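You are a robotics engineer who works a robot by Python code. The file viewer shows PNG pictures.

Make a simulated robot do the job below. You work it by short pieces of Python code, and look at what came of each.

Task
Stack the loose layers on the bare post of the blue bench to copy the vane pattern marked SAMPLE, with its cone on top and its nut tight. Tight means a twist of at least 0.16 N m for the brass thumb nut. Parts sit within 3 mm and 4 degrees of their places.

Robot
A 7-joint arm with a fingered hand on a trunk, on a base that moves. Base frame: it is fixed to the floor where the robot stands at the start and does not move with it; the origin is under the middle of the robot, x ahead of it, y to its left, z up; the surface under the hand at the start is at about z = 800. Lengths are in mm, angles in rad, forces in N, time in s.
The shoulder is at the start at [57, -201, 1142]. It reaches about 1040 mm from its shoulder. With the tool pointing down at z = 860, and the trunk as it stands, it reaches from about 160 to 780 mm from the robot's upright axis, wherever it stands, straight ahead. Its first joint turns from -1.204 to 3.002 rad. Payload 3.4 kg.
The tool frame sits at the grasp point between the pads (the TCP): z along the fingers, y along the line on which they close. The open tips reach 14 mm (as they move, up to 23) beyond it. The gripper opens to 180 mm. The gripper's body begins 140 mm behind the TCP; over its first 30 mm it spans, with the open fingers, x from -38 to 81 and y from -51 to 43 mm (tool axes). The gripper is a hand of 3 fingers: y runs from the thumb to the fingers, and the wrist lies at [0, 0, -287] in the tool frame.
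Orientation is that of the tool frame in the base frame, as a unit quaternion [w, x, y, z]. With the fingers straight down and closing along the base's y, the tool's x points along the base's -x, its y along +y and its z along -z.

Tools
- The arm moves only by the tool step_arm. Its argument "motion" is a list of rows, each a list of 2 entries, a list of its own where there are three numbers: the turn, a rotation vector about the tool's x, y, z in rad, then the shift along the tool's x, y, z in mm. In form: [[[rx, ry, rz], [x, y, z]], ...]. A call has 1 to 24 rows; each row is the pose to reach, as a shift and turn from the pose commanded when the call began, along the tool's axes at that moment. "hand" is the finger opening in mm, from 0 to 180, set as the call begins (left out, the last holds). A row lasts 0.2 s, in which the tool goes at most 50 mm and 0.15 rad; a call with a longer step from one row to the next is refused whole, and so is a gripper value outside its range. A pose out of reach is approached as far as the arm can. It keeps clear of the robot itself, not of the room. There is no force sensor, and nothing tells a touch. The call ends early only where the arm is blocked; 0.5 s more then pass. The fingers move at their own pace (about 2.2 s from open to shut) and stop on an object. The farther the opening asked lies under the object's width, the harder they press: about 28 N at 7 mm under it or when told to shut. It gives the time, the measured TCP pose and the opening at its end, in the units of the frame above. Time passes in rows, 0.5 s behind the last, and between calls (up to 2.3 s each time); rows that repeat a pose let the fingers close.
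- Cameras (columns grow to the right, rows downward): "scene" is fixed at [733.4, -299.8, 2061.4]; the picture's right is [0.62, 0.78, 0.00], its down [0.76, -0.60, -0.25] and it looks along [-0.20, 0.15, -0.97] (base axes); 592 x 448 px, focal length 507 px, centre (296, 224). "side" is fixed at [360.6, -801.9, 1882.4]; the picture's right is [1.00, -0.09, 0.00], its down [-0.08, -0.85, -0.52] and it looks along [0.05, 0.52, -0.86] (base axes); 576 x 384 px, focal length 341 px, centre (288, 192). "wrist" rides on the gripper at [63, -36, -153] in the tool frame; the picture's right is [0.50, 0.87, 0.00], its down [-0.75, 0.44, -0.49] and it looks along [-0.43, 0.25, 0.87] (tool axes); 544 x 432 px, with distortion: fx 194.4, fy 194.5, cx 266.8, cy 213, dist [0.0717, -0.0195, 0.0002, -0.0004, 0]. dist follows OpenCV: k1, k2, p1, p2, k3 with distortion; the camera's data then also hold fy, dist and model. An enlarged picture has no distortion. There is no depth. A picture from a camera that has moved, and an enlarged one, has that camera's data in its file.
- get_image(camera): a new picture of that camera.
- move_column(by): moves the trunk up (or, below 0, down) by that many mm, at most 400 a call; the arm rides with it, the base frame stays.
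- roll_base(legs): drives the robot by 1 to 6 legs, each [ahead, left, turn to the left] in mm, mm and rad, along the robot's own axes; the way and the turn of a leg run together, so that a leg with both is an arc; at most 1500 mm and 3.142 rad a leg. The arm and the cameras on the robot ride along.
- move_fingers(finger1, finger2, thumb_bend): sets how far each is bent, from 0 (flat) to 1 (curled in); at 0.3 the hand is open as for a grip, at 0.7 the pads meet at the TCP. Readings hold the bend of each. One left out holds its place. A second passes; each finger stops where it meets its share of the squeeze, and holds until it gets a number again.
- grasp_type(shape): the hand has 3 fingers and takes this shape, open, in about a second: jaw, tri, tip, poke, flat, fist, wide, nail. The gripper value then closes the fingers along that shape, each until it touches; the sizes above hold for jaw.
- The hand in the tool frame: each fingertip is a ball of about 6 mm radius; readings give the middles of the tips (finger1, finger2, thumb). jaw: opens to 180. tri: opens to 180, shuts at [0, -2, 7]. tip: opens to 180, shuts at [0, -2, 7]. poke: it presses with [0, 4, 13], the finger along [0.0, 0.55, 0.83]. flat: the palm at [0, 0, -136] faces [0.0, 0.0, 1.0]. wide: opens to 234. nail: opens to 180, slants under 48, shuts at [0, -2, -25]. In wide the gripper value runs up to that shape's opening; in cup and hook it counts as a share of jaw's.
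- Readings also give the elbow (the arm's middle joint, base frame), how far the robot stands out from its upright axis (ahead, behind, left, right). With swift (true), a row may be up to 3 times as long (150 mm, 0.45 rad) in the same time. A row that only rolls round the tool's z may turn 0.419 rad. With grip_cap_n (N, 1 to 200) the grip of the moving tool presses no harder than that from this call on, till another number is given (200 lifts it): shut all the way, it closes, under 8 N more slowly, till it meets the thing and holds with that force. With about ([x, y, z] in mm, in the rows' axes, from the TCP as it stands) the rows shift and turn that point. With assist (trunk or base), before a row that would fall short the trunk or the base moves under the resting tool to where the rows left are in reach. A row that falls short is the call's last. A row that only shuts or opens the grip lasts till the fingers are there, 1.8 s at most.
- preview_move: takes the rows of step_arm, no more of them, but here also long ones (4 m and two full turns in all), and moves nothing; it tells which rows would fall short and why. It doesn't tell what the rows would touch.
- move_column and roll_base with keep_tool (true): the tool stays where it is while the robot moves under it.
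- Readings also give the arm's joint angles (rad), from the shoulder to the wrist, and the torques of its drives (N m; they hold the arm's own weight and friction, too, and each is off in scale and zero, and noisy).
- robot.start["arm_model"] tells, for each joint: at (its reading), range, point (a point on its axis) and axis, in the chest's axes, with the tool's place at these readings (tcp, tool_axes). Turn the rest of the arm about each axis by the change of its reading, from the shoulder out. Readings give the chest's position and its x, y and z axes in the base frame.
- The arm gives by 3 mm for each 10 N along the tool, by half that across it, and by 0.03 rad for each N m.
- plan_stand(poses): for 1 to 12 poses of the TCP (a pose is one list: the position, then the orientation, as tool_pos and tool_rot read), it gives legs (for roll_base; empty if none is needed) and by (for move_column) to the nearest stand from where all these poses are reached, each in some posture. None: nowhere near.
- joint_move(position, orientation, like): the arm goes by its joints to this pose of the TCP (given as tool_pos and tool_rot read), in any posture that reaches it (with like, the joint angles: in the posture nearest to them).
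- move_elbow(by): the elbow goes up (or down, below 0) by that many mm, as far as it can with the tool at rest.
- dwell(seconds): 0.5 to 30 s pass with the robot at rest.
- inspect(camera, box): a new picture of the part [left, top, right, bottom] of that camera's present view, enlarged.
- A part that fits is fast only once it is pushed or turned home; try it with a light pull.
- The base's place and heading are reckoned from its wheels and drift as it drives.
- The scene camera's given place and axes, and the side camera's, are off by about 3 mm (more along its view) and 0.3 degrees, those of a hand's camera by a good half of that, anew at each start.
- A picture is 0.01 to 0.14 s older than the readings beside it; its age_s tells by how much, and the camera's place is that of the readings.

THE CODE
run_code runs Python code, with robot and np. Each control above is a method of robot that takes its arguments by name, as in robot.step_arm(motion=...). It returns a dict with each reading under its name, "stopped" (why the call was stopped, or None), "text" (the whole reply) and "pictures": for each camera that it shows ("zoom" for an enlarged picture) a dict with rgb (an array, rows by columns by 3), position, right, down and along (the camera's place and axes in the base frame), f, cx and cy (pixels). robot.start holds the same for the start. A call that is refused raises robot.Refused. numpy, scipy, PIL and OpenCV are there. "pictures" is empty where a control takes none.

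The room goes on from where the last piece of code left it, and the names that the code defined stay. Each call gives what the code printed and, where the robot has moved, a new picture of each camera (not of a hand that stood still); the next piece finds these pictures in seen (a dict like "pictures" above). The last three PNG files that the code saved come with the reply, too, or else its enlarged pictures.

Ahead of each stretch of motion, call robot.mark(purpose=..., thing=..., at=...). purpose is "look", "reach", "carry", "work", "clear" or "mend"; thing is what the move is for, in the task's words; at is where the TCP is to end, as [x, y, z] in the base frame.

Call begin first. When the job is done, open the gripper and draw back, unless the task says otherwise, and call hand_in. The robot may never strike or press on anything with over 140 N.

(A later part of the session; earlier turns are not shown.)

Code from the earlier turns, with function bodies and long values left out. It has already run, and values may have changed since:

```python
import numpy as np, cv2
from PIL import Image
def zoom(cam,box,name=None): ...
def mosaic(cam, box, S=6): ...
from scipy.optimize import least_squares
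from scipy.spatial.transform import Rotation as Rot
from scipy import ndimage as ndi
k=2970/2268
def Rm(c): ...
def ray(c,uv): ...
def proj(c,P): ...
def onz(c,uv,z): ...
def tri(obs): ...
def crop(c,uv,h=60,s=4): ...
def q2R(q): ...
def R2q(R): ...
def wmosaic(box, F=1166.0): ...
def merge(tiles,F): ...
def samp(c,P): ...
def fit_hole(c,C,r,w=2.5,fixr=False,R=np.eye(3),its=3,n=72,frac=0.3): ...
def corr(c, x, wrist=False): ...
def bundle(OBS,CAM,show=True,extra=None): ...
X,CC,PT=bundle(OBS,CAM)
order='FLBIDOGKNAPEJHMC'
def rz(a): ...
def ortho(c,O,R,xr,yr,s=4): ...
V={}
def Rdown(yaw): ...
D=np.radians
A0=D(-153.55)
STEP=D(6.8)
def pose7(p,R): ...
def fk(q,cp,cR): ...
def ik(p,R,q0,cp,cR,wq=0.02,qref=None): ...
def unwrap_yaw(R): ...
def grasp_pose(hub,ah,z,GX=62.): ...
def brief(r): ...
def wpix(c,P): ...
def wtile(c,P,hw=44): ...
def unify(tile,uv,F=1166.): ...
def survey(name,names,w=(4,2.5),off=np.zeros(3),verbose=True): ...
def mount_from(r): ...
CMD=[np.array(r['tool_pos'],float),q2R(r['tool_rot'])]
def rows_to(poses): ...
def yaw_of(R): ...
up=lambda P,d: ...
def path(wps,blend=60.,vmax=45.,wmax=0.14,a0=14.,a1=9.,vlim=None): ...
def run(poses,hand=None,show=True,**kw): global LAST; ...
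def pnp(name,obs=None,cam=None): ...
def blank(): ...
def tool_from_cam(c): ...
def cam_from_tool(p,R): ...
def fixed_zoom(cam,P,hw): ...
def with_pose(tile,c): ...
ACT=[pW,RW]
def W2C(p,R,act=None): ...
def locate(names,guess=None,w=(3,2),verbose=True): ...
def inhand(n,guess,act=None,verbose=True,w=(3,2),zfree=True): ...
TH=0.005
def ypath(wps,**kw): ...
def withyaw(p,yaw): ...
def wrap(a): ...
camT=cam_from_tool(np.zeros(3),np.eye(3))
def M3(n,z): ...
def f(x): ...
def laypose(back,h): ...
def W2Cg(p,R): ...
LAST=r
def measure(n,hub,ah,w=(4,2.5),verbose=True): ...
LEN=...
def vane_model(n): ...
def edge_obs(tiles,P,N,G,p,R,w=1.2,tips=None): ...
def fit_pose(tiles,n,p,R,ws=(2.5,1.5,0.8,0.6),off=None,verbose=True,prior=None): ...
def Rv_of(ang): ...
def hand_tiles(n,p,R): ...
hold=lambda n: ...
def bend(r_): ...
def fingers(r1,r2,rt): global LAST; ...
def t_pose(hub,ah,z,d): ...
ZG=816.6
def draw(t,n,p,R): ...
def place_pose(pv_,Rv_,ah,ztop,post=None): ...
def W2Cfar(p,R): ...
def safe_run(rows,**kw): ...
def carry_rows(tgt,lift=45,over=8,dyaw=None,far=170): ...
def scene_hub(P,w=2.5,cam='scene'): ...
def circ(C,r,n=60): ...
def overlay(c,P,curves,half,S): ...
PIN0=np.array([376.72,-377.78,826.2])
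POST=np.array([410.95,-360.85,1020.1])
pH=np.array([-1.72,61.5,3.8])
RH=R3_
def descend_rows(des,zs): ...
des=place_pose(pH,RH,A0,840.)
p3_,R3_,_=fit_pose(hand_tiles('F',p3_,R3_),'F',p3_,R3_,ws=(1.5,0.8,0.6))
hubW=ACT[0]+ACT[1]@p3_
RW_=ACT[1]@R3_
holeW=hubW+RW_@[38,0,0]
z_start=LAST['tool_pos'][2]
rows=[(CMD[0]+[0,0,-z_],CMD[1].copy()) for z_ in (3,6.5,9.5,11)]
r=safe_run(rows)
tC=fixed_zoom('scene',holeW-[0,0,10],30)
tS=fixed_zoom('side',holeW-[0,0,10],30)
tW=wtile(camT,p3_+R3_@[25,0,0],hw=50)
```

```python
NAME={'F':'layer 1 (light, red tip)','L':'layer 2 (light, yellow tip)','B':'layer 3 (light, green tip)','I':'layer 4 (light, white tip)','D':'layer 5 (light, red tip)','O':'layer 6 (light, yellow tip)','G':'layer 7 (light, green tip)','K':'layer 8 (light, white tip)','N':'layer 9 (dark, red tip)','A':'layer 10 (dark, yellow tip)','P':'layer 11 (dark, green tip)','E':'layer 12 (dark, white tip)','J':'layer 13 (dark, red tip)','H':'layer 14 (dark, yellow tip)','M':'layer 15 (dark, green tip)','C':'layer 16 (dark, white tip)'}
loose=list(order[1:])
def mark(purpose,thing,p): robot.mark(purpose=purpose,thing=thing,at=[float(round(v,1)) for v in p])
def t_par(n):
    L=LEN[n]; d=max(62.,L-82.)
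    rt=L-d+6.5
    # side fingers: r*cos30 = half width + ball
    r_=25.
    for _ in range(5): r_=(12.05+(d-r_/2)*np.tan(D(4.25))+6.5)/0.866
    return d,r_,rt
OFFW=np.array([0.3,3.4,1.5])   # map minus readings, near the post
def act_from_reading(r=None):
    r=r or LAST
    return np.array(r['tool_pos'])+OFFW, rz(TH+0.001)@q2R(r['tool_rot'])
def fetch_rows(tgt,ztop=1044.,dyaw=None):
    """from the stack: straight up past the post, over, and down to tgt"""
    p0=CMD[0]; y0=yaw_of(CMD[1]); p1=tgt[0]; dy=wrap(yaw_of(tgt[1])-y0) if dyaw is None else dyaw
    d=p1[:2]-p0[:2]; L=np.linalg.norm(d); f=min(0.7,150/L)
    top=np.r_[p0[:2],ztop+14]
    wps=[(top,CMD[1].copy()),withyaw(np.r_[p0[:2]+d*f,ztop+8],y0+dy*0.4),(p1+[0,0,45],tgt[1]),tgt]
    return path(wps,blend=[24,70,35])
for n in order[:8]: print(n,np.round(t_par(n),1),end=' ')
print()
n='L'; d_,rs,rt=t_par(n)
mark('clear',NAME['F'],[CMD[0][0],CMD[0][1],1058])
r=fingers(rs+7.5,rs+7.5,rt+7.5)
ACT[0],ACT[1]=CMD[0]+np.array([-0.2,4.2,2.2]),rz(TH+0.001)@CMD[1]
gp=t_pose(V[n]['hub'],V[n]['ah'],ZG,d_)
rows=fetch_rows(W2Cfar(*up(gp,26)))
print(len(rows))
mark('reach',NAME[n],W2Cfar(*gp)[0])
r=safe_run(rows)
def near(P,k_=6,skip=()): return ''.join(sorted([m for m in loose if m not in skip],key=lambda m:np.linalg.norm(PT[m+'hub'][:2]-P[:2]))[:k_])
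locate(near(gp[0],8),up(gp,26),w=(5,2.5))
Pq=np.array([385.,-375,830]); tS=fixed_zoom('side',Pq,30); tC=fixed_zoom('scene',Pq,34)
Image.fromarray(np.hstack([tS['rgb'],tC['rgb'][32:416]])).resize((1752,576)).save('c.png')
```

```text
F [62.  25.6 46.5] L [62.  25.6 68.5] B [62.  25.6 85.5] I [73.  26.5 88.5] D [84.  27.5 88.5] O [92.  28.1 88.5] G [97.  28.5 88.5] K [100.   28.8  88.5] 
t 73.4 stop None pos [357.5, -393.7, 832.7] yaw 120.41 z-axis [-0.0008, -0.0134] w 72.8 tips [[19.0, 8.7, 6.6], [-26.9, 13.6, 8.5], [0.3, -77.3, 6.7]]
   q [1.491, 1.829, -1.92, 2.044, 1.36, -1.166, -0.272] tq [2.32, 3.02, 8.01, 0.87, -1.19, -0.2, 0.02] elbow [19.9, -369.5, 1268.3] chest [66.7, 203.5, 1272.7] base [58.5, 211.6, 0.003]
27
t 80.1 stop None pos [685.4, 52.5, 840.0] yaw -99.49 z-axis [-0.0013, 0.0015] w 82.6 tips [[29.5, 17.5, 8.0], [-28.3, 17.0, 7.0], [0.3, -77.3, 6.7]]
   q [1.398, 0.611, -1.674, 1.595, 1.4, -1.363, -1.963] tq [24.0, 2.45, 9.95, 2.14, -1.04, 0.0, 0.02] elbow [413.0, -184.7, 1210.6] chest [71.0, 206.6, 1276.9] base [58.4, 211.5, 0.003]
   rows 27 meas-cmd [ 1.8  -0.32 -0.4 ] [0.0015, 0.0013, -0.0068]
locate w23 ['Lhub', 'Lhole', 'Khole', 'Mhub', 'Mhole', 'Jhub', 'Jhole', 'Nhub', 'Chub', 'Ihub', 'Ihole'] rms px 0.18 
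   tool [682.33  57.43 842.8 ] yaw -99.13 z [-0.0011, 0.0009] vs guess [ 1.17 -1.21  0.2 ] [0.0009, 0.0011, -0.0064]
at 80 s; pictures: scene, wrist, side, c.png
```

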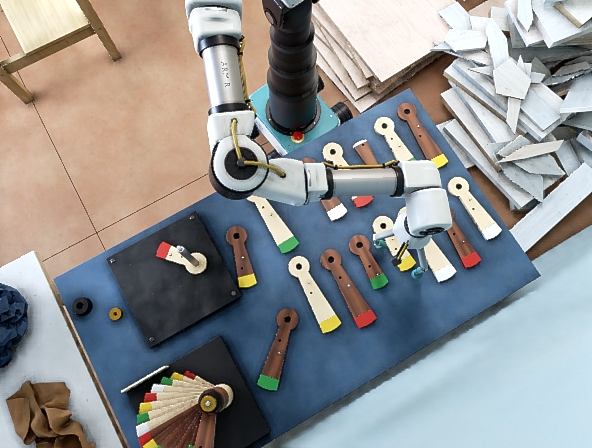

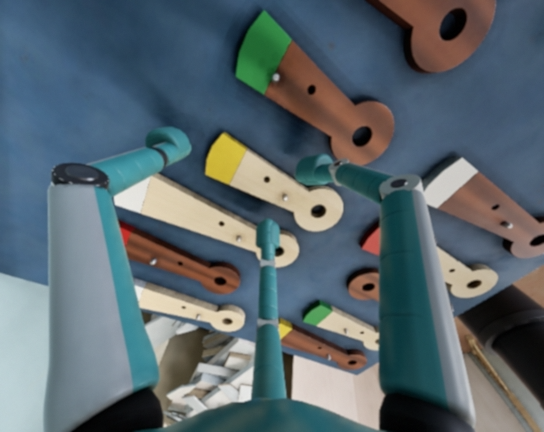

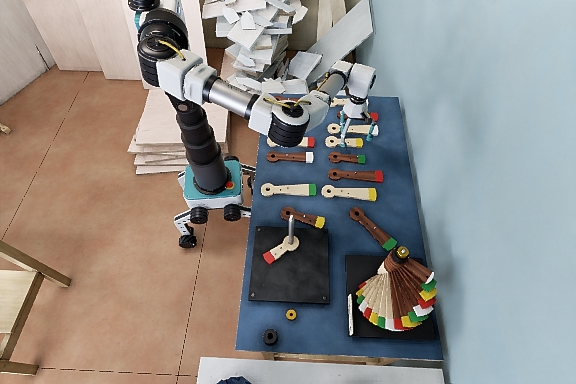

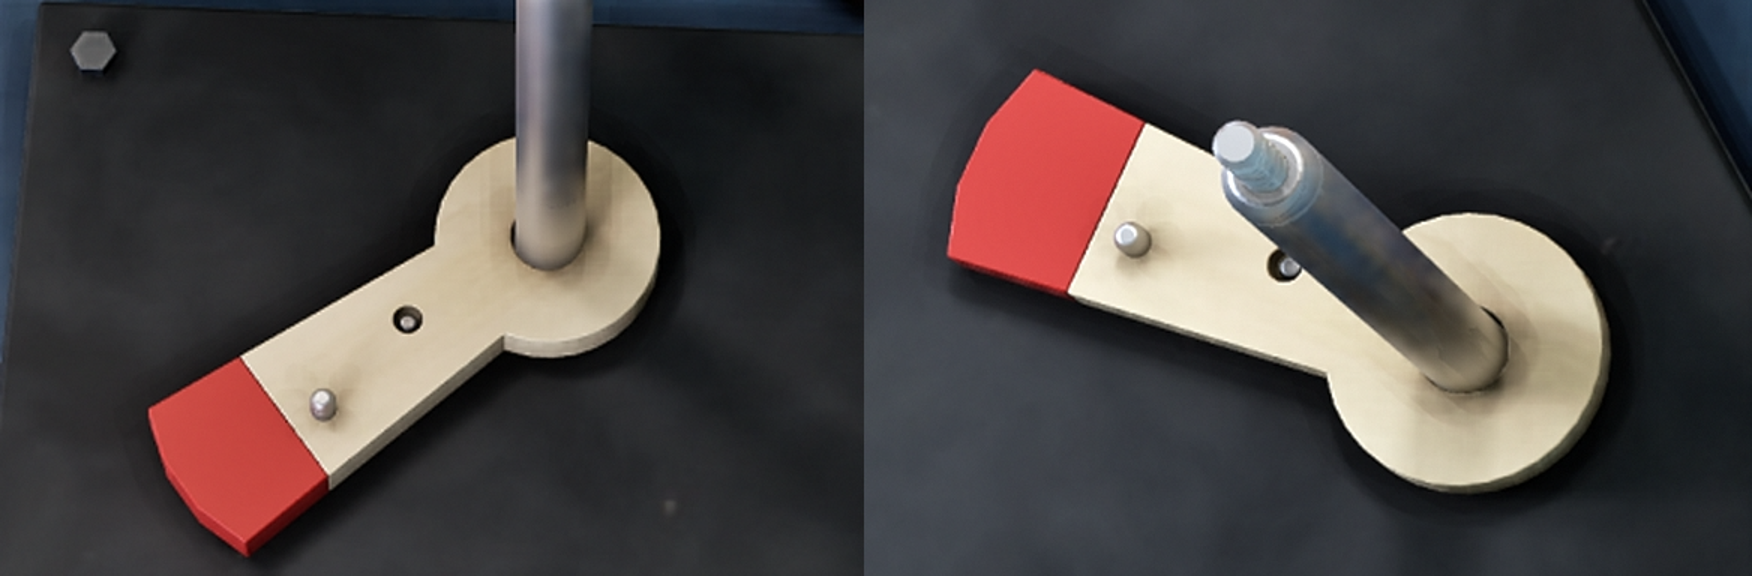

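```python
def layer_model(n):
    P=[];N=[];G=[]
    def add(p,nn,g): P.append(p);N.append(nn);G.append(g)
    for t in np.arange(45,320,3):
        e=np.array([np.cos(D(t)),np.sin(D(t))]); add(25.92*e,e,'rim')
    for t in np.arange(0,360,12):
        e=np.array([np.cos(D(t)),np.sin(D(t))]); add([V[n]['rh'],0]+3.28*e,-e,'hole')
    for x in np.arange(26,LEN[n]-8,1.5):
        add([x,12.1+x*np.tan(D(7.7))],[-np.sin(D(7.7)),np.cos(D(7.7))],'ccw')
        add([x,-12.0-x*np.tan(D(0.8))],[-np.sin(D(.8)),-np.cos(D(.8))],'cw')
    return np.c_[np.array(P),np.zeros(len(P))],np.c_[np.array(N),np.zeros(len(P))],np.array(G)
def fit_layer(n,tiles,p,ah,ws=(2.,1.,0.7),fixz=False,verbose=True,groups=None):
    """level vane seen by fixed cameras: x,y,z,angle. Only edges whose side wall is hidden (and the small hole)"""
    P,N,G=layer_model(n); x=np.r_[p,ah]
    for w in ws:
        R=rz(x[3]); Q=x[:3]+P@R.T; NW=N@R.T; ss=np.arange(-w,w+1e-6,0.05); ii=[];rays=[];C=[]
        for t in tiles:
            uv=proj(t,Q);H,W=t['rgb'].shape[:2]; v=t['position']-Q; v/=np.linalg.norm(v,axis=1)[:,None]
            ok=(uv[:,0]>8)&(uv[:,0]<W-8)&(uv[:,1]>8)&(uv[:,1]<H-8)&((np.einsum('ij,ij->i',v,NW)<0.0)|(G=='hole'))
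            if groups: ok&=np.isin(G,groups)
            jj=np.where(ok)[0]
            if not len(jj): continue
            S=Q[jj][:,None]+NW[jj][:,None]*ss[None,:,None]
            Gd=np.linalg.norm(ndi.gaussian_filter1d(samp(t,S),2,axis=1,order=1),axis=2)
            for a_,i in enumerate(jj):
                j=Gd[a_].argmax()
                if 1<j<len(ss)-2 and Gd[a_,j]>0.7: ii.append(i); d=S[a_,j]-t['position']; rays.append(d/np.linalg.norm(d)); C.append(t['position'])
        ii=np.array(ii);rays=np.array(rays);C=np.array(C)
        def f(y):
            Y=(C+rays*((y[2]-C[:,2])/rays[:,2])[:,None]-y[:3])@rz(y[3])
            return np.r_[np.einsum('ij,ij->i',Y-P[ii],N[ii])-y[4],(y[2]-p[2])*(30 if fixz else 0.02),y[4]*2]
        s=least_squares(f,np.r_[x,0],loss='cauchy',f_scale=max(0.1,w/6),x_scale=[1,1,1,.02,1]); x=s.x[:4]
    if verbose: print('layer',n,'hub',x[:3],'angle %.2f'%np.degrees(x[3]),'inl',int((abs(s.fun)<0.25).sum()),'/',len(ii),'bias %.2f'%s.x[4])
    return x
def layer_tiles(n,p,ah):
    out=[]
    for s_ in ((35,) if LEN[n]<125 else (25,LEN[n]-50)):
        Q=p+rz(ah)@[s_,0,0]; out+= [fixed_zoom('scene',Q,44),fixed_zoom('side',Q,40)]
    return out
pz=np.r_[POST[:2],830.]
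x1=fit_layer('F',layer_tiles('F',pz,A0),pz,A0)
# sample
SP=np.array([699.9,-493.0]); sm=[CC['scene'],CC['side']]
hs,e=tri([(CC['scene'],np.array((689,1636))*k),(CC['side'],(1181,1152))]); print('top hole',hs,e,np.degrees(np.arctan2(hs[1]-SP[1],hs[0]-SP[0])),np.linalg.norm(hs[:2]-SP))
for i,n in enumerate(order):
    fit_layer(n,sm,np.r_[SP,828.5+10*i],A0+i*STEP,groups=['cw'] if i<15 else None,fixz=True) if False else None
im=ortho(CC['side'],np.r_[SP,978.5],np.eye(3),(-140,140),(-200,40),4)
Image.fromarray(im).save('c.png')
```

```text
layer F hub [ 410.6  -360.96  829.51] angle -152.92 inl 205 / 219 bias -0.02
top hole [ 756.25 -558.25  981.28] [np.float64(0.5432732434774401), np.float64(0.5432732434773575)] -49.1859035073264 86.2083475958881
at 80 s; pictures: c.png
```

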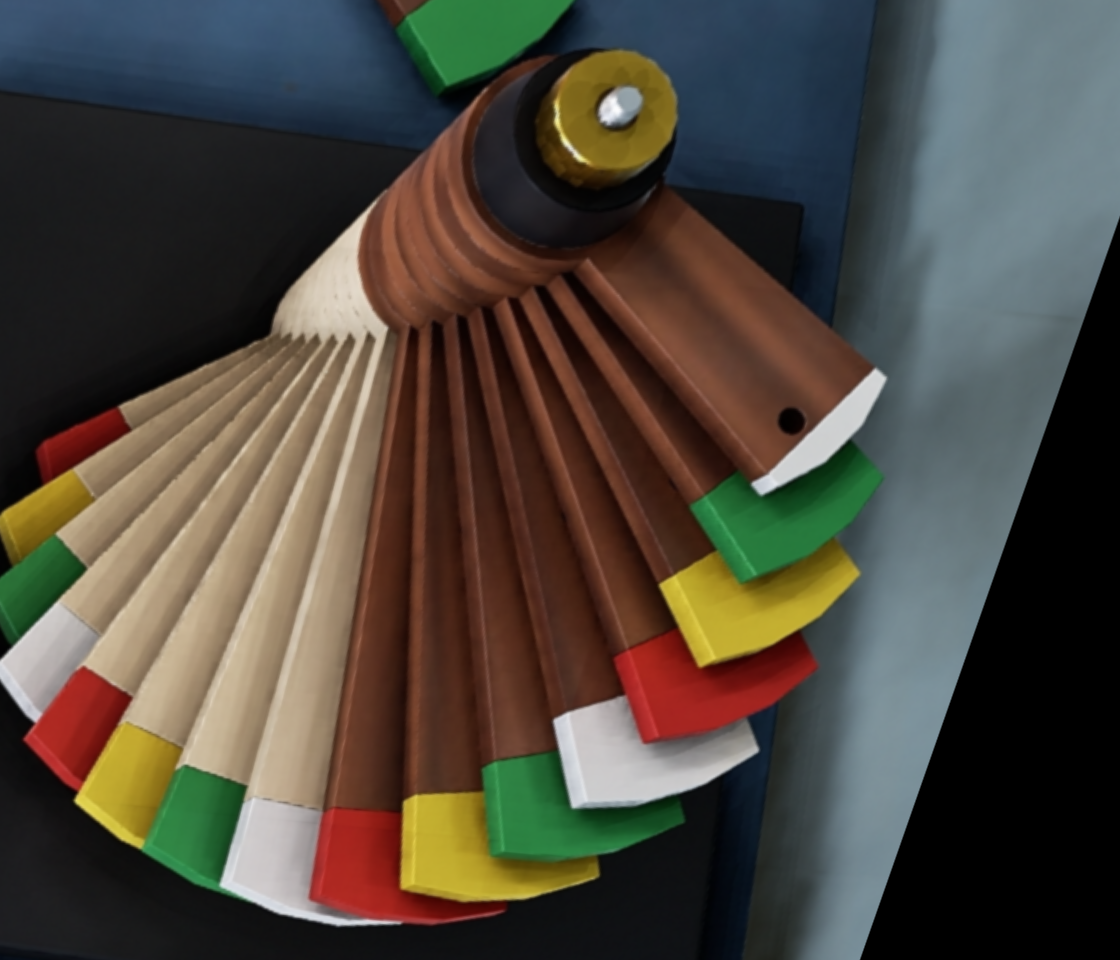

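```python
def edge_angle(c,n,C,ah,side='cw'):
    xs=np.arange(50,LEN[n]-8,1.5); best=[]
    das=D(np.arange(-2,2.01,0.05))
    sc=[]
    for da in das:
        R=rz(ah+da); P=np.c_[xs,-12.0-xs*np.tan(D(0.8)),0*xs]
        S=C+(P[:,None,:]+np.array([0,1,0])*np.array([-0.3,0.3])[None,:,None])@R.T
        I=samp(c,S); ok=(I.sum(2)>0).all(1)
        sc.append(np.linalg.norm(I[ok,1]-I[ok,0],axis=1).mean() if ok.sum()>5 else 0)
    return np.degrees(ah+das[int(np.argmax(sc))]),max(sc)
res=[]
for i,n in enumerate(order):
    a_,s_=edge_angle(CC['scene'],n,np.r_[SP,829.5+10*i],D(-154+7*i)); res.append(a_); print(i,n,round(a_,2),round(s_,1),end=' | ')
print(); print(np.polyfit(np.arange(13),res[:13],1))
print(fit_layer('C',sm,np.r_[SP,979.5],D(-49),groups=['cw','ccw','hole']))
for uv in ((695,1020),(1153,1038)): print(onz(CC['side'],uv,819.5))
for uv in ((780,1125),(1012,1563)): print(onz(CC['scene'],np.array(uv)*k,819.5))
blank()
```

```text
0 F -154.85 98.7 | 1 L -147.55 127.8 | 2 B -140.4 94.9 | 3 I -133.25 119.1 | 4 D -126.1 87.1 | 5 O -119.05 125.3 | 6 G -111.95 115.1 | 7 K -104.95 120.1 | 8 N -97.7 47.9 | 9 A -90.95 73.0 | 10 P -83.9 69.8 | 11 E -76.9 31.9 | 12 J -69.85 99.7 | 13 H -62.9 60.3 | 14 M -55.9 73.1 | 15 C -48.95 110.7 | 
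[   7.07 -154.54]
layer C hub [ 700.24 -492.95  979.95] angle -49.07 inl 123 / 124 bias -0.01
[ 700.24 -492.95  979.95   -0.86]
[ 585.72 -418.05  819.5 ]
[ 831.98 -451.95  819.5 ]
[ 586.73 -416.44  819.5 ]
[ 830.71 -450.16  819.5 ]
at 80 s; pictures: c.png
```

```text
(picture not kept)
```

```python
A0=D(-154); STEP=D(7); AX=D(3.5); ZP=819.5
STACK={'F':x1}
def track_model(n):
    P=[];N=[]
    def add(p,nn): P.append(p);N.append(nn)
    for t in np.arange(0,360,6):
        e=np.array([np.cos(D(t)),np.sin(D(t))]); add(8.37*e,e)
    for t in np.arange(0,360,12):
        e=np.array([np.cos(D(t)),np.sin(D(t))]); add([V[n]['rh'],0]+3.25*e,e)
    for t in np.arange(45,322,3):
        e=np.array([np.cos(D(t)),np.sin(D(t))]); add(25.9*e,-e)
    L=LEN[n]
    for x in np.arange(26,L-8,1.5):
        add([x,12.1+x*np.tan(D(7.7))],[np.sin(D(7.7)),-np.cos(D(7.7))])
        add([x,-12.0-x*np.tan(D(0.8))],[np.sin(D(.8)),np.cos(D(.8))])
    ax=np.array([np.cos(AX),np.sin(AX)]); ay=np.array([-ax[1],ax[0]])
    for y in np.arange(-15,15.1,1.): add(ax*(L-28 if n!='C' else 92.5)+ay*y,ax)
    for y in np.arange(-16,16.1,1.): add(ax*(L-max(0,abs(y)-7)*0.2)+ay*y,-ax)
    return np.c_[np.array(P),np.zeros(len(P))],np.c_[np.array(N),np.zeros(len(P))]
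def is_teal(I): return ((I[...,1]-I[...,0]>22)&(I[...,1]>I[...,2]-10)&(I[...,2]-I[...,0]>20)&(I[...,2]>0.8*I[...,1]))
def prof(t,Q,NW,ss): 
    I=samp(t,Q[:,None]+NW[:,None]*ss[None,:,None]); return ndi.gaussian_filter1d(I,1.5,axis=1,order=1),is_teal(I).any(1)
def inside(t,Q,m=14):
    uv=proj(t,Q);H,W=t['rgb'].shape[:2]; return (uv[:,0]>m)&(uv[:,0]<W-m)&(uv[:,1]>m)&(uv[:,1]<H-m)
def tile_pts(n,p,R):
    xs=[4,LEN[n]*0.5,LEN[n]-18] if LEN[n]>110 else [4,LEN[n]-38]
    return [p+R@np.array([x,x*0.06,0]) for x in xs]
def grab(pts): return [with_pose(t,camT) for t in (wtile(camT,q,hw=46) for q in pts) if t is not None]
def make_template(n,p,R):
    pts=tile_pts(n,p,R); tl=grab(pts); P,N=track_model(n); T=[]
    ss=np.arange(-1.5,1.501,0.05)
    for j,t in enumerate(tl):
        Q=p+P@R.T; ii=np.where(inside(t,Q))[0]
        if not len(ii): continue
        G,teal=prof(t,Q[ii],N[ii]@R.T,ss); m=np.linalg.norm(G,axis=2)
        for a_,i in enumerate(ii):
            c_=10+m[a_,10:-10].argmax()
            if teal[a_] or m[a_,c_]<1.0 or c_<14 or c_>len(ss)-15: continue
            T.append((j,P[i]+N[i]*ss[c_],N[i],G[a_,c_-8:c_+9]))
    return dict(n=n,pts=pts,T=T,p=p,R=R)
def track(tp,p,R,ws=(3.,1.5,0.6,0.4),verbose=True):
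    tl=grab(tp['pts']); p=np.array(p,float)
    for w in ws:
        ss=np.arange(-w-0.4,w+0.401,0.05); PP=[];NN=[];rays=[]
        for j,t in enumerate(tl):
            T=[x for x in tp['T'] if x[0]==j]
            if not T: continue
            P=np.array([x[1] for x in T]);N=np.array([x[2] for x in T]);Q=p+P@R.T
            G,teal=prof(t,Q,N@R.T,ss); ok=inside(t,Q)&~teal
            for a_ in np.where(ok)[0]:
                g0=T[a_][3]; win=np.lib.stride_tricks.sliding_window_view(G[a_],17,axis=0).transpose(0,2,1)
                cc=(win*g0).sum((1,2)); nc=cc/(np.linalg.norm(win,axis=(1,2))*np.linalg.norm(g0)+1e-6)
                sc=cc*np.clip(nc,0,1)**2; b=sc.argmax()
                if b==0 or b==len(sc)-1 or nc[b]<0.8 or cc[b]<0.25*(g0**2).sum(): continue
                db=0.5*(cc[b-1]-cc[b+1])/min(cc[b-1]-2*cc[b]+cc[b+1],-1e-9)
                X_=Q[a_]+(R@N[a_])*(ss[b+8]+0.05*np.clip(db,-1,1)); d=X_-camT['position']
                PP.append(P[a_]);NN.append(N[a_]);rays.append(d/np.linalg.norm(d))
        PP=np.array(PP);NN=np.array(NN);rays=np.array(rays);C=camT['position']
        if len(PP)<30: print('track lost'); return None
        def f(x):
            R2=Rot.from_rotvec(x[3:]).as_matrix()@R; p2=p+x[:3]
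            Y=(C+rays*(((p2-C)@R2[:,2])/(rays@R2[:,2]))[:,None]-p2)@R2
            return np.einsum('ij,ij->i',Y-PP,NN)
        s=least_squares(f,np.zeros(6),loss='cauchy',f_scale=max(0.05,w/8),x_scale=[1,1,1,.02,.02,.02])
        R=Rot.from_rotvec(s.x[3:]).as_matrix()@R; p=p+s.x[:3]
    if verbose: print('track',tp['n'],'hub',p,'ang %.2f'%np.degrees(yaw_of(R)),'pitch %.2f roll %.2f'%(-np.degrees(np.arcsin(R[2,0])),np.degrees(np.arcsin(R[2,1]))),'inl',int((abs(s.fun)<0.12).sum()),'/',len(tp['T']),'med %.3f'%np.median(abs(s.fun)))
    return p,R
def settle_on(n,gp):
    """from the hover down to grasp height; returns the flat vane's pose in the tool frame"""
    r=safe_run(path([W2C(*up(gp,-0.5))],vmax=14,a1=3))
    locate(near(gp[0],7),gp)
    for _ in range(2):
        e=ACT[0]-gp[0]
        if e[2]>0.75 or np.linalg.norm(e[:2])>2.2:
            print('adjust',e); r=run([W2C(*gp)]); locate(near(gp[0],7),gp)
    p=ACT[1].T@(V[n]['hub']-ACT[0]); R=ACT[1].T@rz(V[n]['ah'])
    return p,R
p0_,R0_=settle_on(n,gp); print('flat',p0_,np.degrees(yaw_of(R0_)))
TP=make_template(n,p0_,R0_)
r=fingers(rs-5.2,rs-5.2,rt-3.5)
pH,RH=track(TP,p0_,R0_)
for tp in r['fingertips']: print('tip in vane',RH.T@(np.array(tp)-pH))
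blank()
```

```text
t 81.5 stop None pos [682.7, 53.5, 814.9] yaw -99.08 z-axis [-0.0013, 0.0015] w 82.6 tips [[29.5, 17.5, 8.0], [-28.3, 17.0, 7.0], [0.3, -77.3, 6.7]]
   q [1.381, 0.599, -1.712, 1.571, 1.388, -1.314, -1.974] tq [23.2, 1.78, 9.69, 2.14, -0.87, -0.06, -0.01] elbow [416.1, -179.7, 1201.4] chest [71.2, 206.7, 1275.8] base [58.5, 211.5, 0.003]
   rows 5 meas-cmd [ 0.27 -0.53  1.2 ] [0.0024, 0.0024, -0.0061]
locate w24 ['Lhub', 'Lhole', 'Khole', 'Mhub', 'Mhole', 'Jhub', 'Jhole', 'Ihub', 'Ihole'] rms px 0.16 
   tool [681.15  58.63 816.1 ] yaw -98.65 z [-0.0016, 0.0031] vs guess [-0.01 -0.02 -0.5 ] [0.0031, 0.0016, 0.0018]
flat [-61.55 190.06   5.  ] 95.3267000390971
t 82.7 stop None pos [682.6, 53.1, 816.7] yaw -99.08 z-axis [-0.0026, 0.003] w 63.5 tips [[19.6, 10.4, 7.7], [-21.5, 12.3, 7.6], [-0.5, -65.2, 7.5]]
   q [1.382, 0.599, -1.71, 1.569, 1.391, -1.316, -1.976] tq [22.37, 2.08, 8.73, 1.72, -0.89, 0.23, -0.05] elbow [416.1, -179.7, 1201.4] chest [71.5, 206.1, 1276.4] base [58.4, 211.5, 0.003]
track lost
Traceback (most recent call last):
  File "code57", line 81, in <module>
    pH,RH=track(TP,p0_,R0_)
    ^^^^^
TypeError: cannot unpack non-iterable NoneType object
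at 83 s; pictures: scene, wrist, side, 611_zoom.png, 613_zoom.png, 614_zoom.png
```

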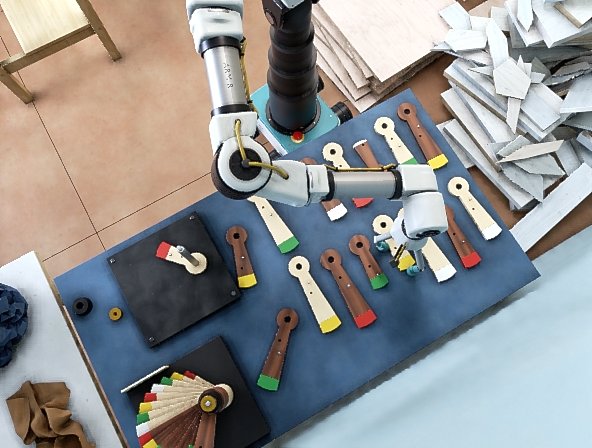

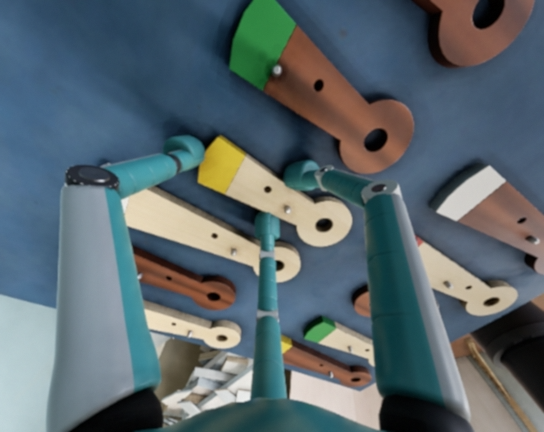

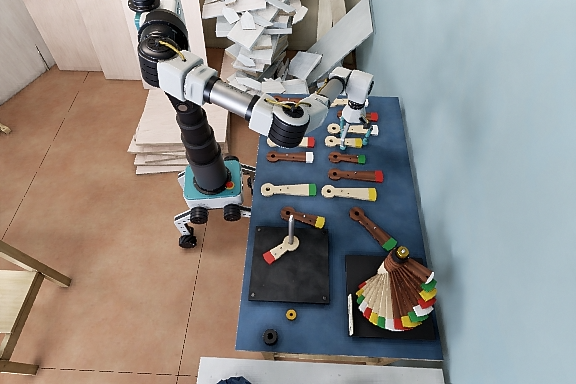

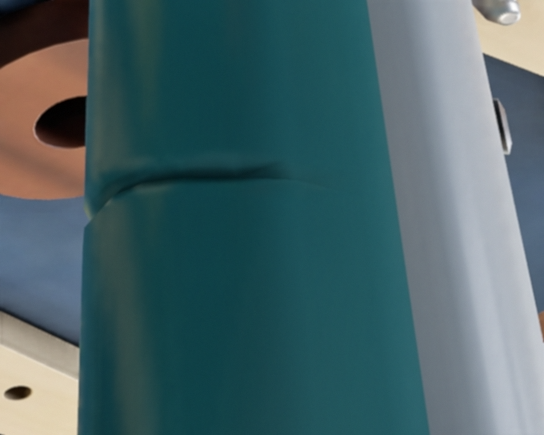

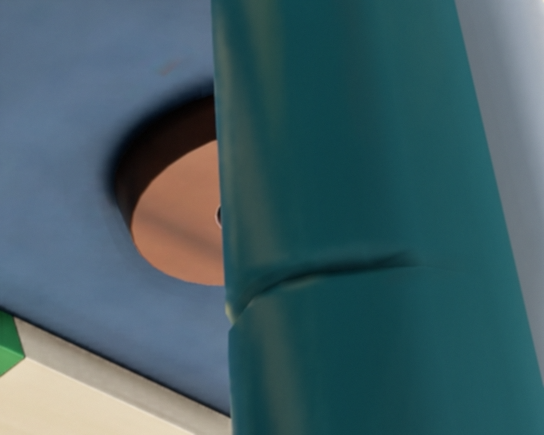

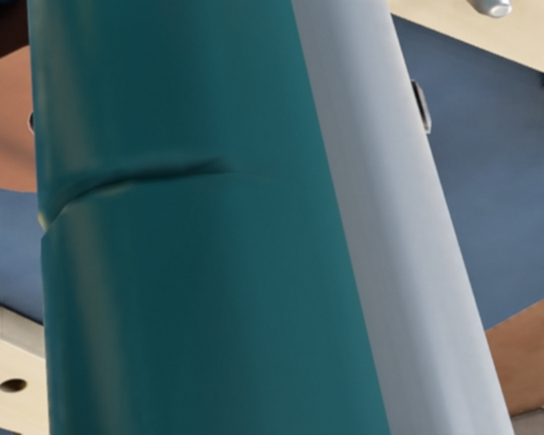

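```python
n='L'
pg=np.array([-1.,61.5,4.]);Rg=Rv_of(D(-90)+AX)
pH,RH,_=fit_pose(grab(tile_pts(n,pg,Rg)),n,pg,Rg,ws=(2.5,1.5,0.8,0.6,0.6))
for tp in r['fingertips']: print('tip in vane',RH.T@(np.array(tp)-pH))
locate('KMJIN',tuple(ACT))
TP=make_template(n,pH,RH)
t_=wtile(camT,np.array([0,-25,6.]),hw=70)
Image.fromarray(t_['rgb']).resize((1088,870)).save('c.png')
```

```text
pose L hub [-1.75 63.53  5.82] ang -85.47 pitch(hub low +) 0.49 roll 0.15 {np.str_('ccw'): (0.0, 73), np.str_('cw'): (0.0, 64), np.str_('hole'): (0.08, 28), np.str_('hub'): (0.08, 54), np.str_('rim'): (0.04, 62)}
tip in vane [ 54.63 -17.08  -2.39]
tip in vane [49.49 23.75 -2.14]
tip in vane [128.41   8.93  -2.76]
locate w25 ['Khole', 'Mhub', 'Mhole', 'Jhub', 'Jhole', 'Ihub', 'Ihole'] rms px 0.10 
   tool [680.67  58.57 817.3 ] yaw -98.65 z [-0.0031, 0.0034] vs guess [-0.47 -0.06  1.2 ] [0.0003, 0.0014, 0.0001]
at 83 s; pictures: c.png
```

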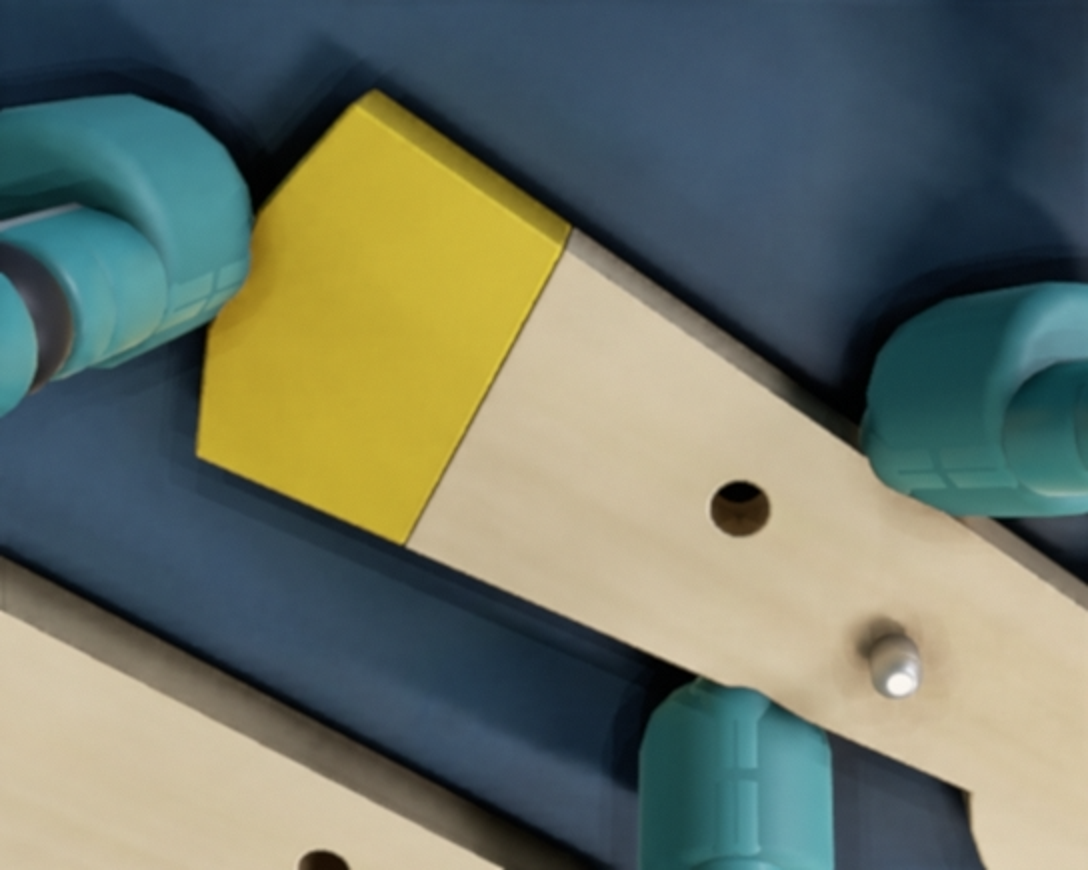

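```python
r=robot.move_fingers(thumb_bend=bend(62.8)); LAST=r; brief(r)
pH,RH=track(TP,pH,RH)
for tp in r['fingertips']: print('tip in vane',RH.T@(np.array(tp)-pH))
AH=D(-146.3)
mark('carry',NAME[n],W2Cfar(*place_pose(pH,RH,AH,ZP+20))[0])
r=safe_run([(CMD[0]+[0,0,z_],CMD[1].copy()) for z_ in (4,13,21,25)])
pH,RH=track(TP,pH,RH)
for tp in r['fingertips']: print('tip in vane',RH.T@(np.array(tp)-pH))
locate('KMJIN',up(tuple(ACT),23))
blank()
```

```text
t 84.1 stop None pos [682.7, 53.2, 816.6] yaw -98.92 z-axis [0.0043, 0.0011] w 64.1 tips [[21.1, 10.5, 7.4], [-19.8, 11.9, 8.7], [0.7, -65.5, 6.4]]
   q [1.382, 0.6, -1.712, 1.576, 1.384, -1.314, -1.972] tq [23.05, 2.62, 9.05, 1.32, -1.16, 0.02, 0.01] elbow [414.4, -181.1, 1202.8] chest [71.5, 206.2, 1276.4] base [58.5, 211.5, 0.003]
track L hub [ 1.14 67.17  4.97] ang -87.33 pitch 0.70 roll 0.78 inl 391 / 415 med 0.013
tip in vane [ 57.5  -17.25  -3.37]
tip in vane [54.18 23.55 -4.08]
tip in vane [132.48   6.66  -2.96]
t 85.4 stop None pos [683.7, 54.4, 838.2] yaw -98.92 z-axis [0.0056, -0.0004] w 62.2 tips [[21.5, 10.7, 8.8], [-20.0, 10.3, 9.2], [0.5, -64.2, 7.2]]
   q [1.41, 0.611, -1.695, 1.606, 1.401, -1.351, -1.96] tq [25.04, 2.12, 10.63, 1.85, -0.9, -0.18, -0.03] elbow [416.5, -186.1, 1210.0] chest [72.1, 206.0, 1275.2] base [58.5, 211.5, 0.003]
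   rows 4 meas-cmd [ 1.27  0.37 -0.5 ] [0.0005, -0.0046, -0.0033]
track L hub [-0.92 66.51  7.68] ang -84.91 pitch 2.14 roll -2.04 inl 380 / 415 med 0.016
tip in vane [ 57.5  -17.48  -2.64]
tip in vane [54.2  23.85 -4.4 ]
tip in vane [130.25  10.03  -4.74]
locate w26 ['Khole', 'Mhub', 'Mhole', 'Jhub', 'Jhole', 'Ihub', 'Ihole', 'Nhub'] rms px 0.23 
   tool [681.27  59.3  839.92] yaw -98.60 z [0.0031, -0.0006] vs guess [ 0.6   0.73 -0.38] [-0.0039, -0.0062, 0.0008]
at 85 s; pictures: scene, wrist, side, c.png
```

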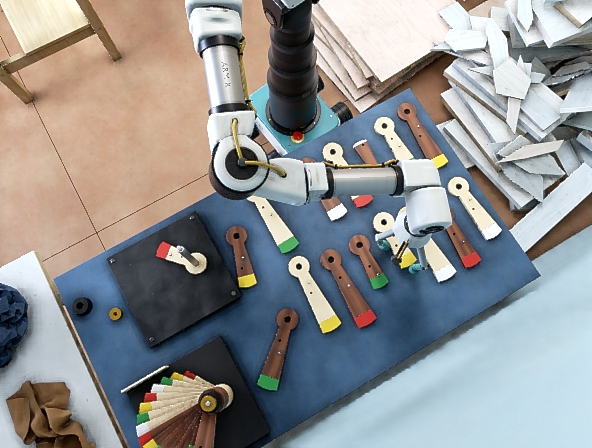

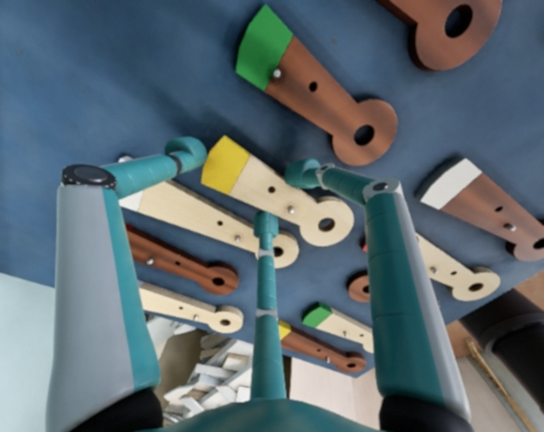

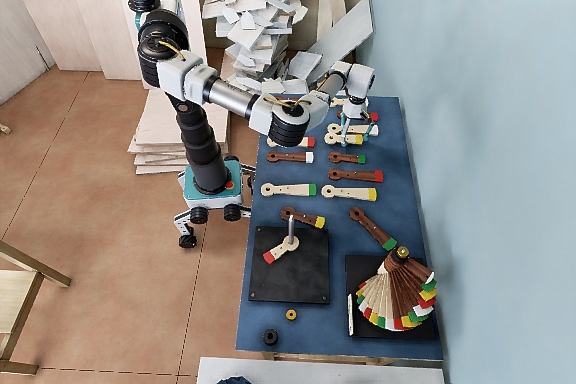

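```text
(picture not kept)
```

```python
def t_par(n,d=None):
    L=LEN[n]; d=d or max(62.,L-82.)
    r_=25.
    for _ in range(5): r_=(12.05+(d-r_/2)*np.tan(D(4.25))+6.5)/0.866
    return d,r_,L-d+6.5
mark('mend',NAME[n]+': thumb lost its touch, set down and grip anew',CMD[0]-[0,0,24])
g_=(np.r_[ACT[0][:2],817.0],Rdown(yaw_of(ACT[1])))
r=safe_run(path([W2C(*up(g_,-0.3))],vmax=12,a1=3))
r=fingers(33.5,33.5,72)
locate('KMJIN',g_)
hubL,ahL,holeL=measure(n,ACT[0]+ACT[1]@np.array([-1,66.5,0]),yaw_of(ACT[1]@RH),w=(4,3))
V[n]['hub']=hubL;V[n]['ah']=ahL;PT[n+'hub']=hubL;PT[n+'hole']=holeL
p0_=ACT[1].T@(hubL-ACT[0]); R0_=ACT[1].T@rz(ahL); print('flat',p0_,np.degrees(yaw_of(R0_)))
blank()
```

```text
t 86.7 stop None pos [681.9, 55.0, 816.2] yaw -98.92 z-axis [0.0056, -0.0004] w 61.8 tips [[19.0, 11.3, 6.3], [-22.1, 9.4, 9.2], [0.5, -64.2, 7.2]]
   q [1.377, 0.599, -1.703, 1.58, 1.377, -1.323, -1.967] tq [23.74, 2.02, 9.95, 1.51, -0.9, -0.03, -0.05] elbow [416.6, -180.6, 1201.0] chest [72.0, 206.1, 1275.2] base [58.5, 211.5, 0.003]
   rows 5 meas-cmd [-0.53  0.97  0.72] [-0.0001, -0.0077, -0.0033]
t 87.7 stop None pos [681.8, 55.0, 815.8] yaw -98.92 z-axis [0.0056, -0.0004] w 83.0 tips [[31.3, 17.7, 7.4], [-32.4, 18.1, 6.9], [-0.3, -74.3, 6.3]]
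   q [1.375, 0.599, -1.703, 1.58, 1.377, -1.321, -1.967] tq [24.67, 1.85, 9.98, 2.06, -0.97, -0.1, -0.01] elbow [416.6, -180.6, 1201.0] chest [72.0, 206.0, 1275.2] base [58.5, 211.5, 0.003]
locate w27 ['Khole', 'Mhub', 'Mhole', 'Jhub', 'Jhole', 'Ihub', 'Ihole'] rms px 0.13 
   tool [680.79  59.49 817.35] yaw -98.61 z [0.0029, -0.0004] vs guess [-0.48  0.19  0.35] [-0.0004, -0.0029, -0.0001]
measure L [614.06  73.35 811.68] ah -14.59 rh 65.94 8.41426502613165 1.0 3.3489970781278564 1.0
flat [-3.71 68.07  5.47] -84.01675693539269
at 88 s; pictures: scene, wrist, side, c.png
```

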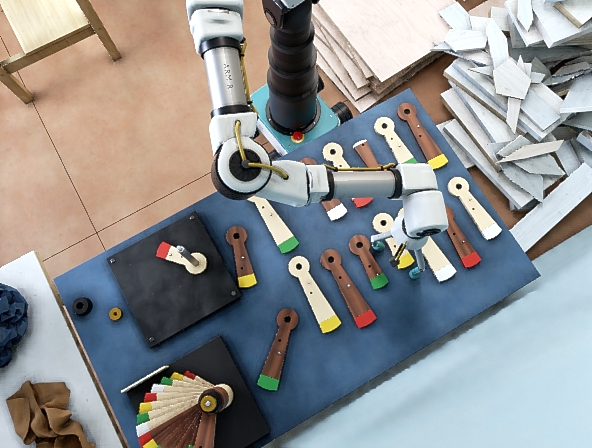

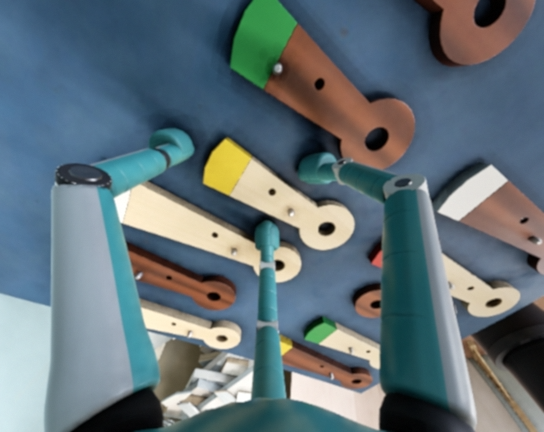

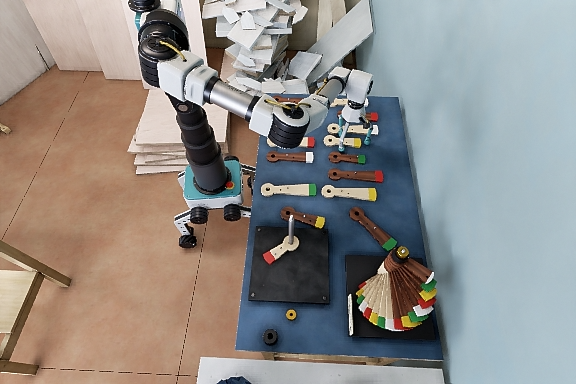

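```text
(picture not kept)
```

```python
d_,rs,rt=t_par(n,64.)
gp=t_pose(hubL,ahL,816.8,d_)
a_=W2C(*gp); r=safe_run([((CMD[0]+a_[0])/2,a_[1]),a_])
locate('LKMJIN',gp)
p0_=ACT[1].T@(hubL-ACT[0]); R0_=ACT[1].T@rz(ahL); print('flat',p0_,np.degrees(yaw_of(R0_)))
TP=make_template(n,p0_,R0_)
assert 816.2<ACT[0][2]<817.5
d_,rs,rt=t_par(n,p0_[1])
r=fingers(rs-6,rs-6,rt-4.5)
pH,RH=track(TP,p0_,R0_)
def tips_in(pH,RH,r=None):
    r=r or LAST; print('   tips in vane',[(RH.T@(np.array(tp)-pH)).round(1).tolist() for tp in r['fingertips']])
tips_in(pH,RH)
mark('carry',NAME[n],W2Cfar(*place_pose(pH,RH,AH,ZP+20))[0])
r=safe_run([(CMD[0]+[0,0,z_],CMD[1].copy()) for z_ in (4,13,21,25)])
pH,RH=track(TP,pH,RH); tips_in(pH,RH)
locate('KMJIN',up(tuple(ACT),23))
blank()
```

```text
t 88.5 stop None pos [679.0, 56.5, 816.4] yaw -101.45 z-axis [-0.0025, 0.0031] w 82.9 tips [[31.3, 17.7, 7.4], [-31.1, 18.2, 6.1], [-0.4, -74.2, 7.5]]
   q [1.372, 0.604, -1.698, 1.59, 1.375, -1.323, -1.918] tq [23.9, 2.75, 9.86, 2.22, -1.05, -0.05, 0.01] elbow [414.7, -180.4, 1197.1] chest [72.0, 206.1, 1275.2] base [58.5, 211.5, 0.003]
   rows 2 meas-cmd [0.5  0.93 1.47] [0.0028, -0.0024, -0.004]
locate w28 ['Lhub', 'Lhole', 'Khole', 'Mhub', 'Mhole', 'Jhub', 'Jhole', 'Ihub', 'Ihole'] rms px 0.13 
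   tool [677.36  60.98 816.93] yaw -101.02 z [-0.0001, 0.0028] vs guess [ 0.49 -0.06  0.13] [0.0028, 0.0001, 0.0013]
flat [-0.03 64.49  5.29] -86.42649785075196
t 89.9 stop None pos [678.9, 56.2, 816.8] yaw -101.45 z-axis [-0.0041, 0.0018] w 61.6 tips [[20.2, 11.5, 8.2], [-20.0, 9.6, 8.8], [0.7, -62.3, 5.7]]
   q [1.372, 0.602, -1.698, 1.587, 1.379, -1.326, -1.92] tq [23.51, 1.72, 9.92, 1.35, -1.01, 0.05, -0.07] elbow [414.7, -180.4, 1197.1] chest [71.8, 206.1, 1275.2] base [58.4, 211.5, 0.003]
track L hub [ 0.05 64.45  5.67] ang -86.53 pitch 0.49 roll -0.01 inl 421 / 460 med 0.013
   tips in vane [[54.0, -16.9, -3.0], [53.5, 23.3, -3.6], [126.6, 7.0, -1.1]]
t 91.0 stop None pos [678.4, 56.4, 839.9] yaw -101.45 z-axis [-0.0013, 0.0015] w 61.6 tips [[19.9, 9.7, 7.9], [-20.0, 9.6, 8.8], [-0.6, -64.0, 6.4]]
   q [1.401, 0.618, -1.679, 1.621, 1.396, -1.361, -1.911] tq [24.89, 2.31, 10.55, 1.97, -0.91, -0.17, -0.03] elbow [408.9, -186.3, 1208.0] chest [72.0, 206.0, 1275.2] base [58.5, 211.5, 0.003]
   rows 4 meas-cmd [-0.1   0.83 -0.03] [0.0012, -0.0037, -0.004]
track L hub [ 0.15 64.3   6.9 ] ang -86.59 pitch 1.34 roll -0.26 inl 408 / 460 med 0.014
   tips in vane [[55.6, -16.5, -2.2], [53.3, 23.4, -3.3], [128.0, 8.4, -2.5]]
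locate w29 ['Khole', 'Mhub', 'Mhole', 'Jhub', 'Jhole', 'Ihub', 'Ihole'] rms px 0.09 
   tool [677.02  60.75 841.15] yaw -101.08 z [-0.0002, 0.0028] vs guess [-0.34 -0.22  1.22] [-0.0, 0.0001, -0.0011]
at 91 s; pictures: scene, wrist, side, c.png
```

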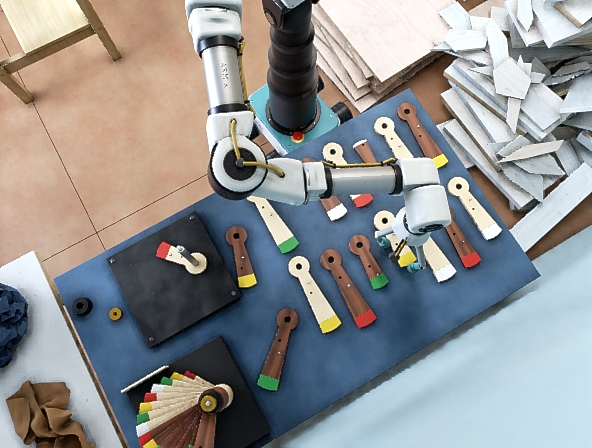

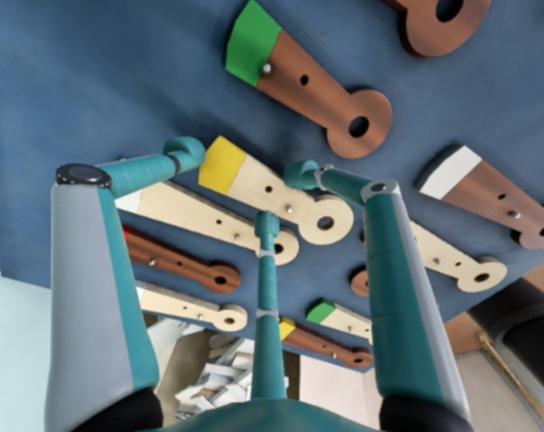

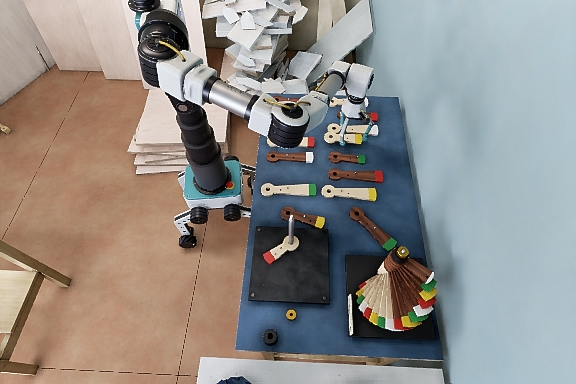

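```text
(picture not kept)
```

```python
PREF=dict(off=np.array([0.1,-3.9,-2.5]),dyaw=D(-0.41))
def W2Cpost(p,R): return np.array(p)+PREF['off']+ (rz(-TH)-np.eye(3))@np.r_[np.array(p)[:2]-[357,-391],0], rz(PREF['dyaw'])@R
def carry_in(des,drop=33.,lift=30,dyaw=None,far=170):
    """to the post, ending with the thread in the hole"""
    tg=W2Cpost(*des); top=up(tg,drop)
    p0=CMD[0]; y0=yaw_of(CMD[1]); p1=top[0]; dy=wrap(yaw_of(tg[1])-y0) if dyaw is None else dyaw
    d=p1[:2]-p0[:2]; L=np.linalg.norm(d); f=max(0.2,1-far/L)
    mid=np.r_[p0[:2]+d*f,p1[2]+8]
    wps=[(p0+[0,0,lift],CMD[1].copy()),withyaw(mid,y0+dy*min(0.75,max(0.55,f))),up(top,6),top]
    rows=path(wps,blend=[35,70,5],a1=10)
    return rows+[up(tg,z_) for z_ in (drop-9,13,4,0)]
def check_post(n,des,pH,RH,TP):
    locate(near(np.r_[POST[:2],0],7,skip=(n,)),des,w=(4,2.5))
    o=track(TP,pH,RH,ws=(2.,1.,0.5,0.4))
    if o: pH,RH=o
    hubW=ACT[0]+ACT[1]@pH; print('   hub W',hubW,'minus post',hubW[:2]-POST[:2],'angle %.2f'%np.degrees(yaw_of(ACT[1]@RH)),'tilt',np.degrees((ACT[1]@RH)[:2,2]))
    try:
        o,t=scene_hub(hubW); print('   scene',o['C'][:2]-POST[:2],round(o['r'],2),o['inl'])
    except Exception as e: print('   scene failed')
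    return pH,RH,hubW
des=place_pose(pH,RH,AH,1010.)
rows=carry_in(des); print(len(rows))
r=safe_run(rows)
pH,RH,hubW=check_post(n,des,pH,RH,TP)
tW=wtile(camT,pH,hw=44); tC=fixed_zoom('scene',hubW,40)
Image.fromarray(np.hstack([tW['rgb'][:432],tC['rgb'][:432]])).save('c.png')
```

```text
25
t 97.6 stop None pos [358.7, -401.4, 1012.9] yaw 126.51 z-axis [0.0153, 0.0169] w 61.3 tips [[19.9, 9.7, 7.9], [-20.0, 9.6, 8.8], [0.8, -62.4, 5.9]]
   q [1.648, 1.916, -1.527, 2.091, 1.607, -1.644, -0.459] tq [2.53, -0.53, 10.37, 0.71, -0.96, -0.06, -0.03] elbow [-13.5, -362.2, 1272.4] chest [68.6, 202.3, 1275.3] base [58.5, 211.5, 0.003]
   rows 25 meas-cmd [-1.02  2.38  0.03] [0.0003, 0.0019, -0.0033]
locate w30 ['Hhub', 'Ghub', 'Ghole', 'Ohub', 'Phole', 'Nhub', 'Nhole', 'Ehole', 'Mhub', 'Mhole'] rms px 0.14 
   tool [ 359.86 -398.57 1014.88] yaw 126.93 z [0.0169, 0.014] vs guess [ 0.2   1.3  -0.49] [-0.0028, 0.0001, -0.0032]
track L hub [ 0.19 64.13  6.75] ang -86.71 pitch 1.25 roll -0.24 inl 299 / 460 med 0.024
   hub W [ 411.11 -359.8  1009.54] minus post [0.16 1.05] angle -146.36 tilt [-0.06  0.09]
   scene [0.35 1.  ] 8.47 1.0
at 98 s; pictures: scene, wrist, side, c.png
```

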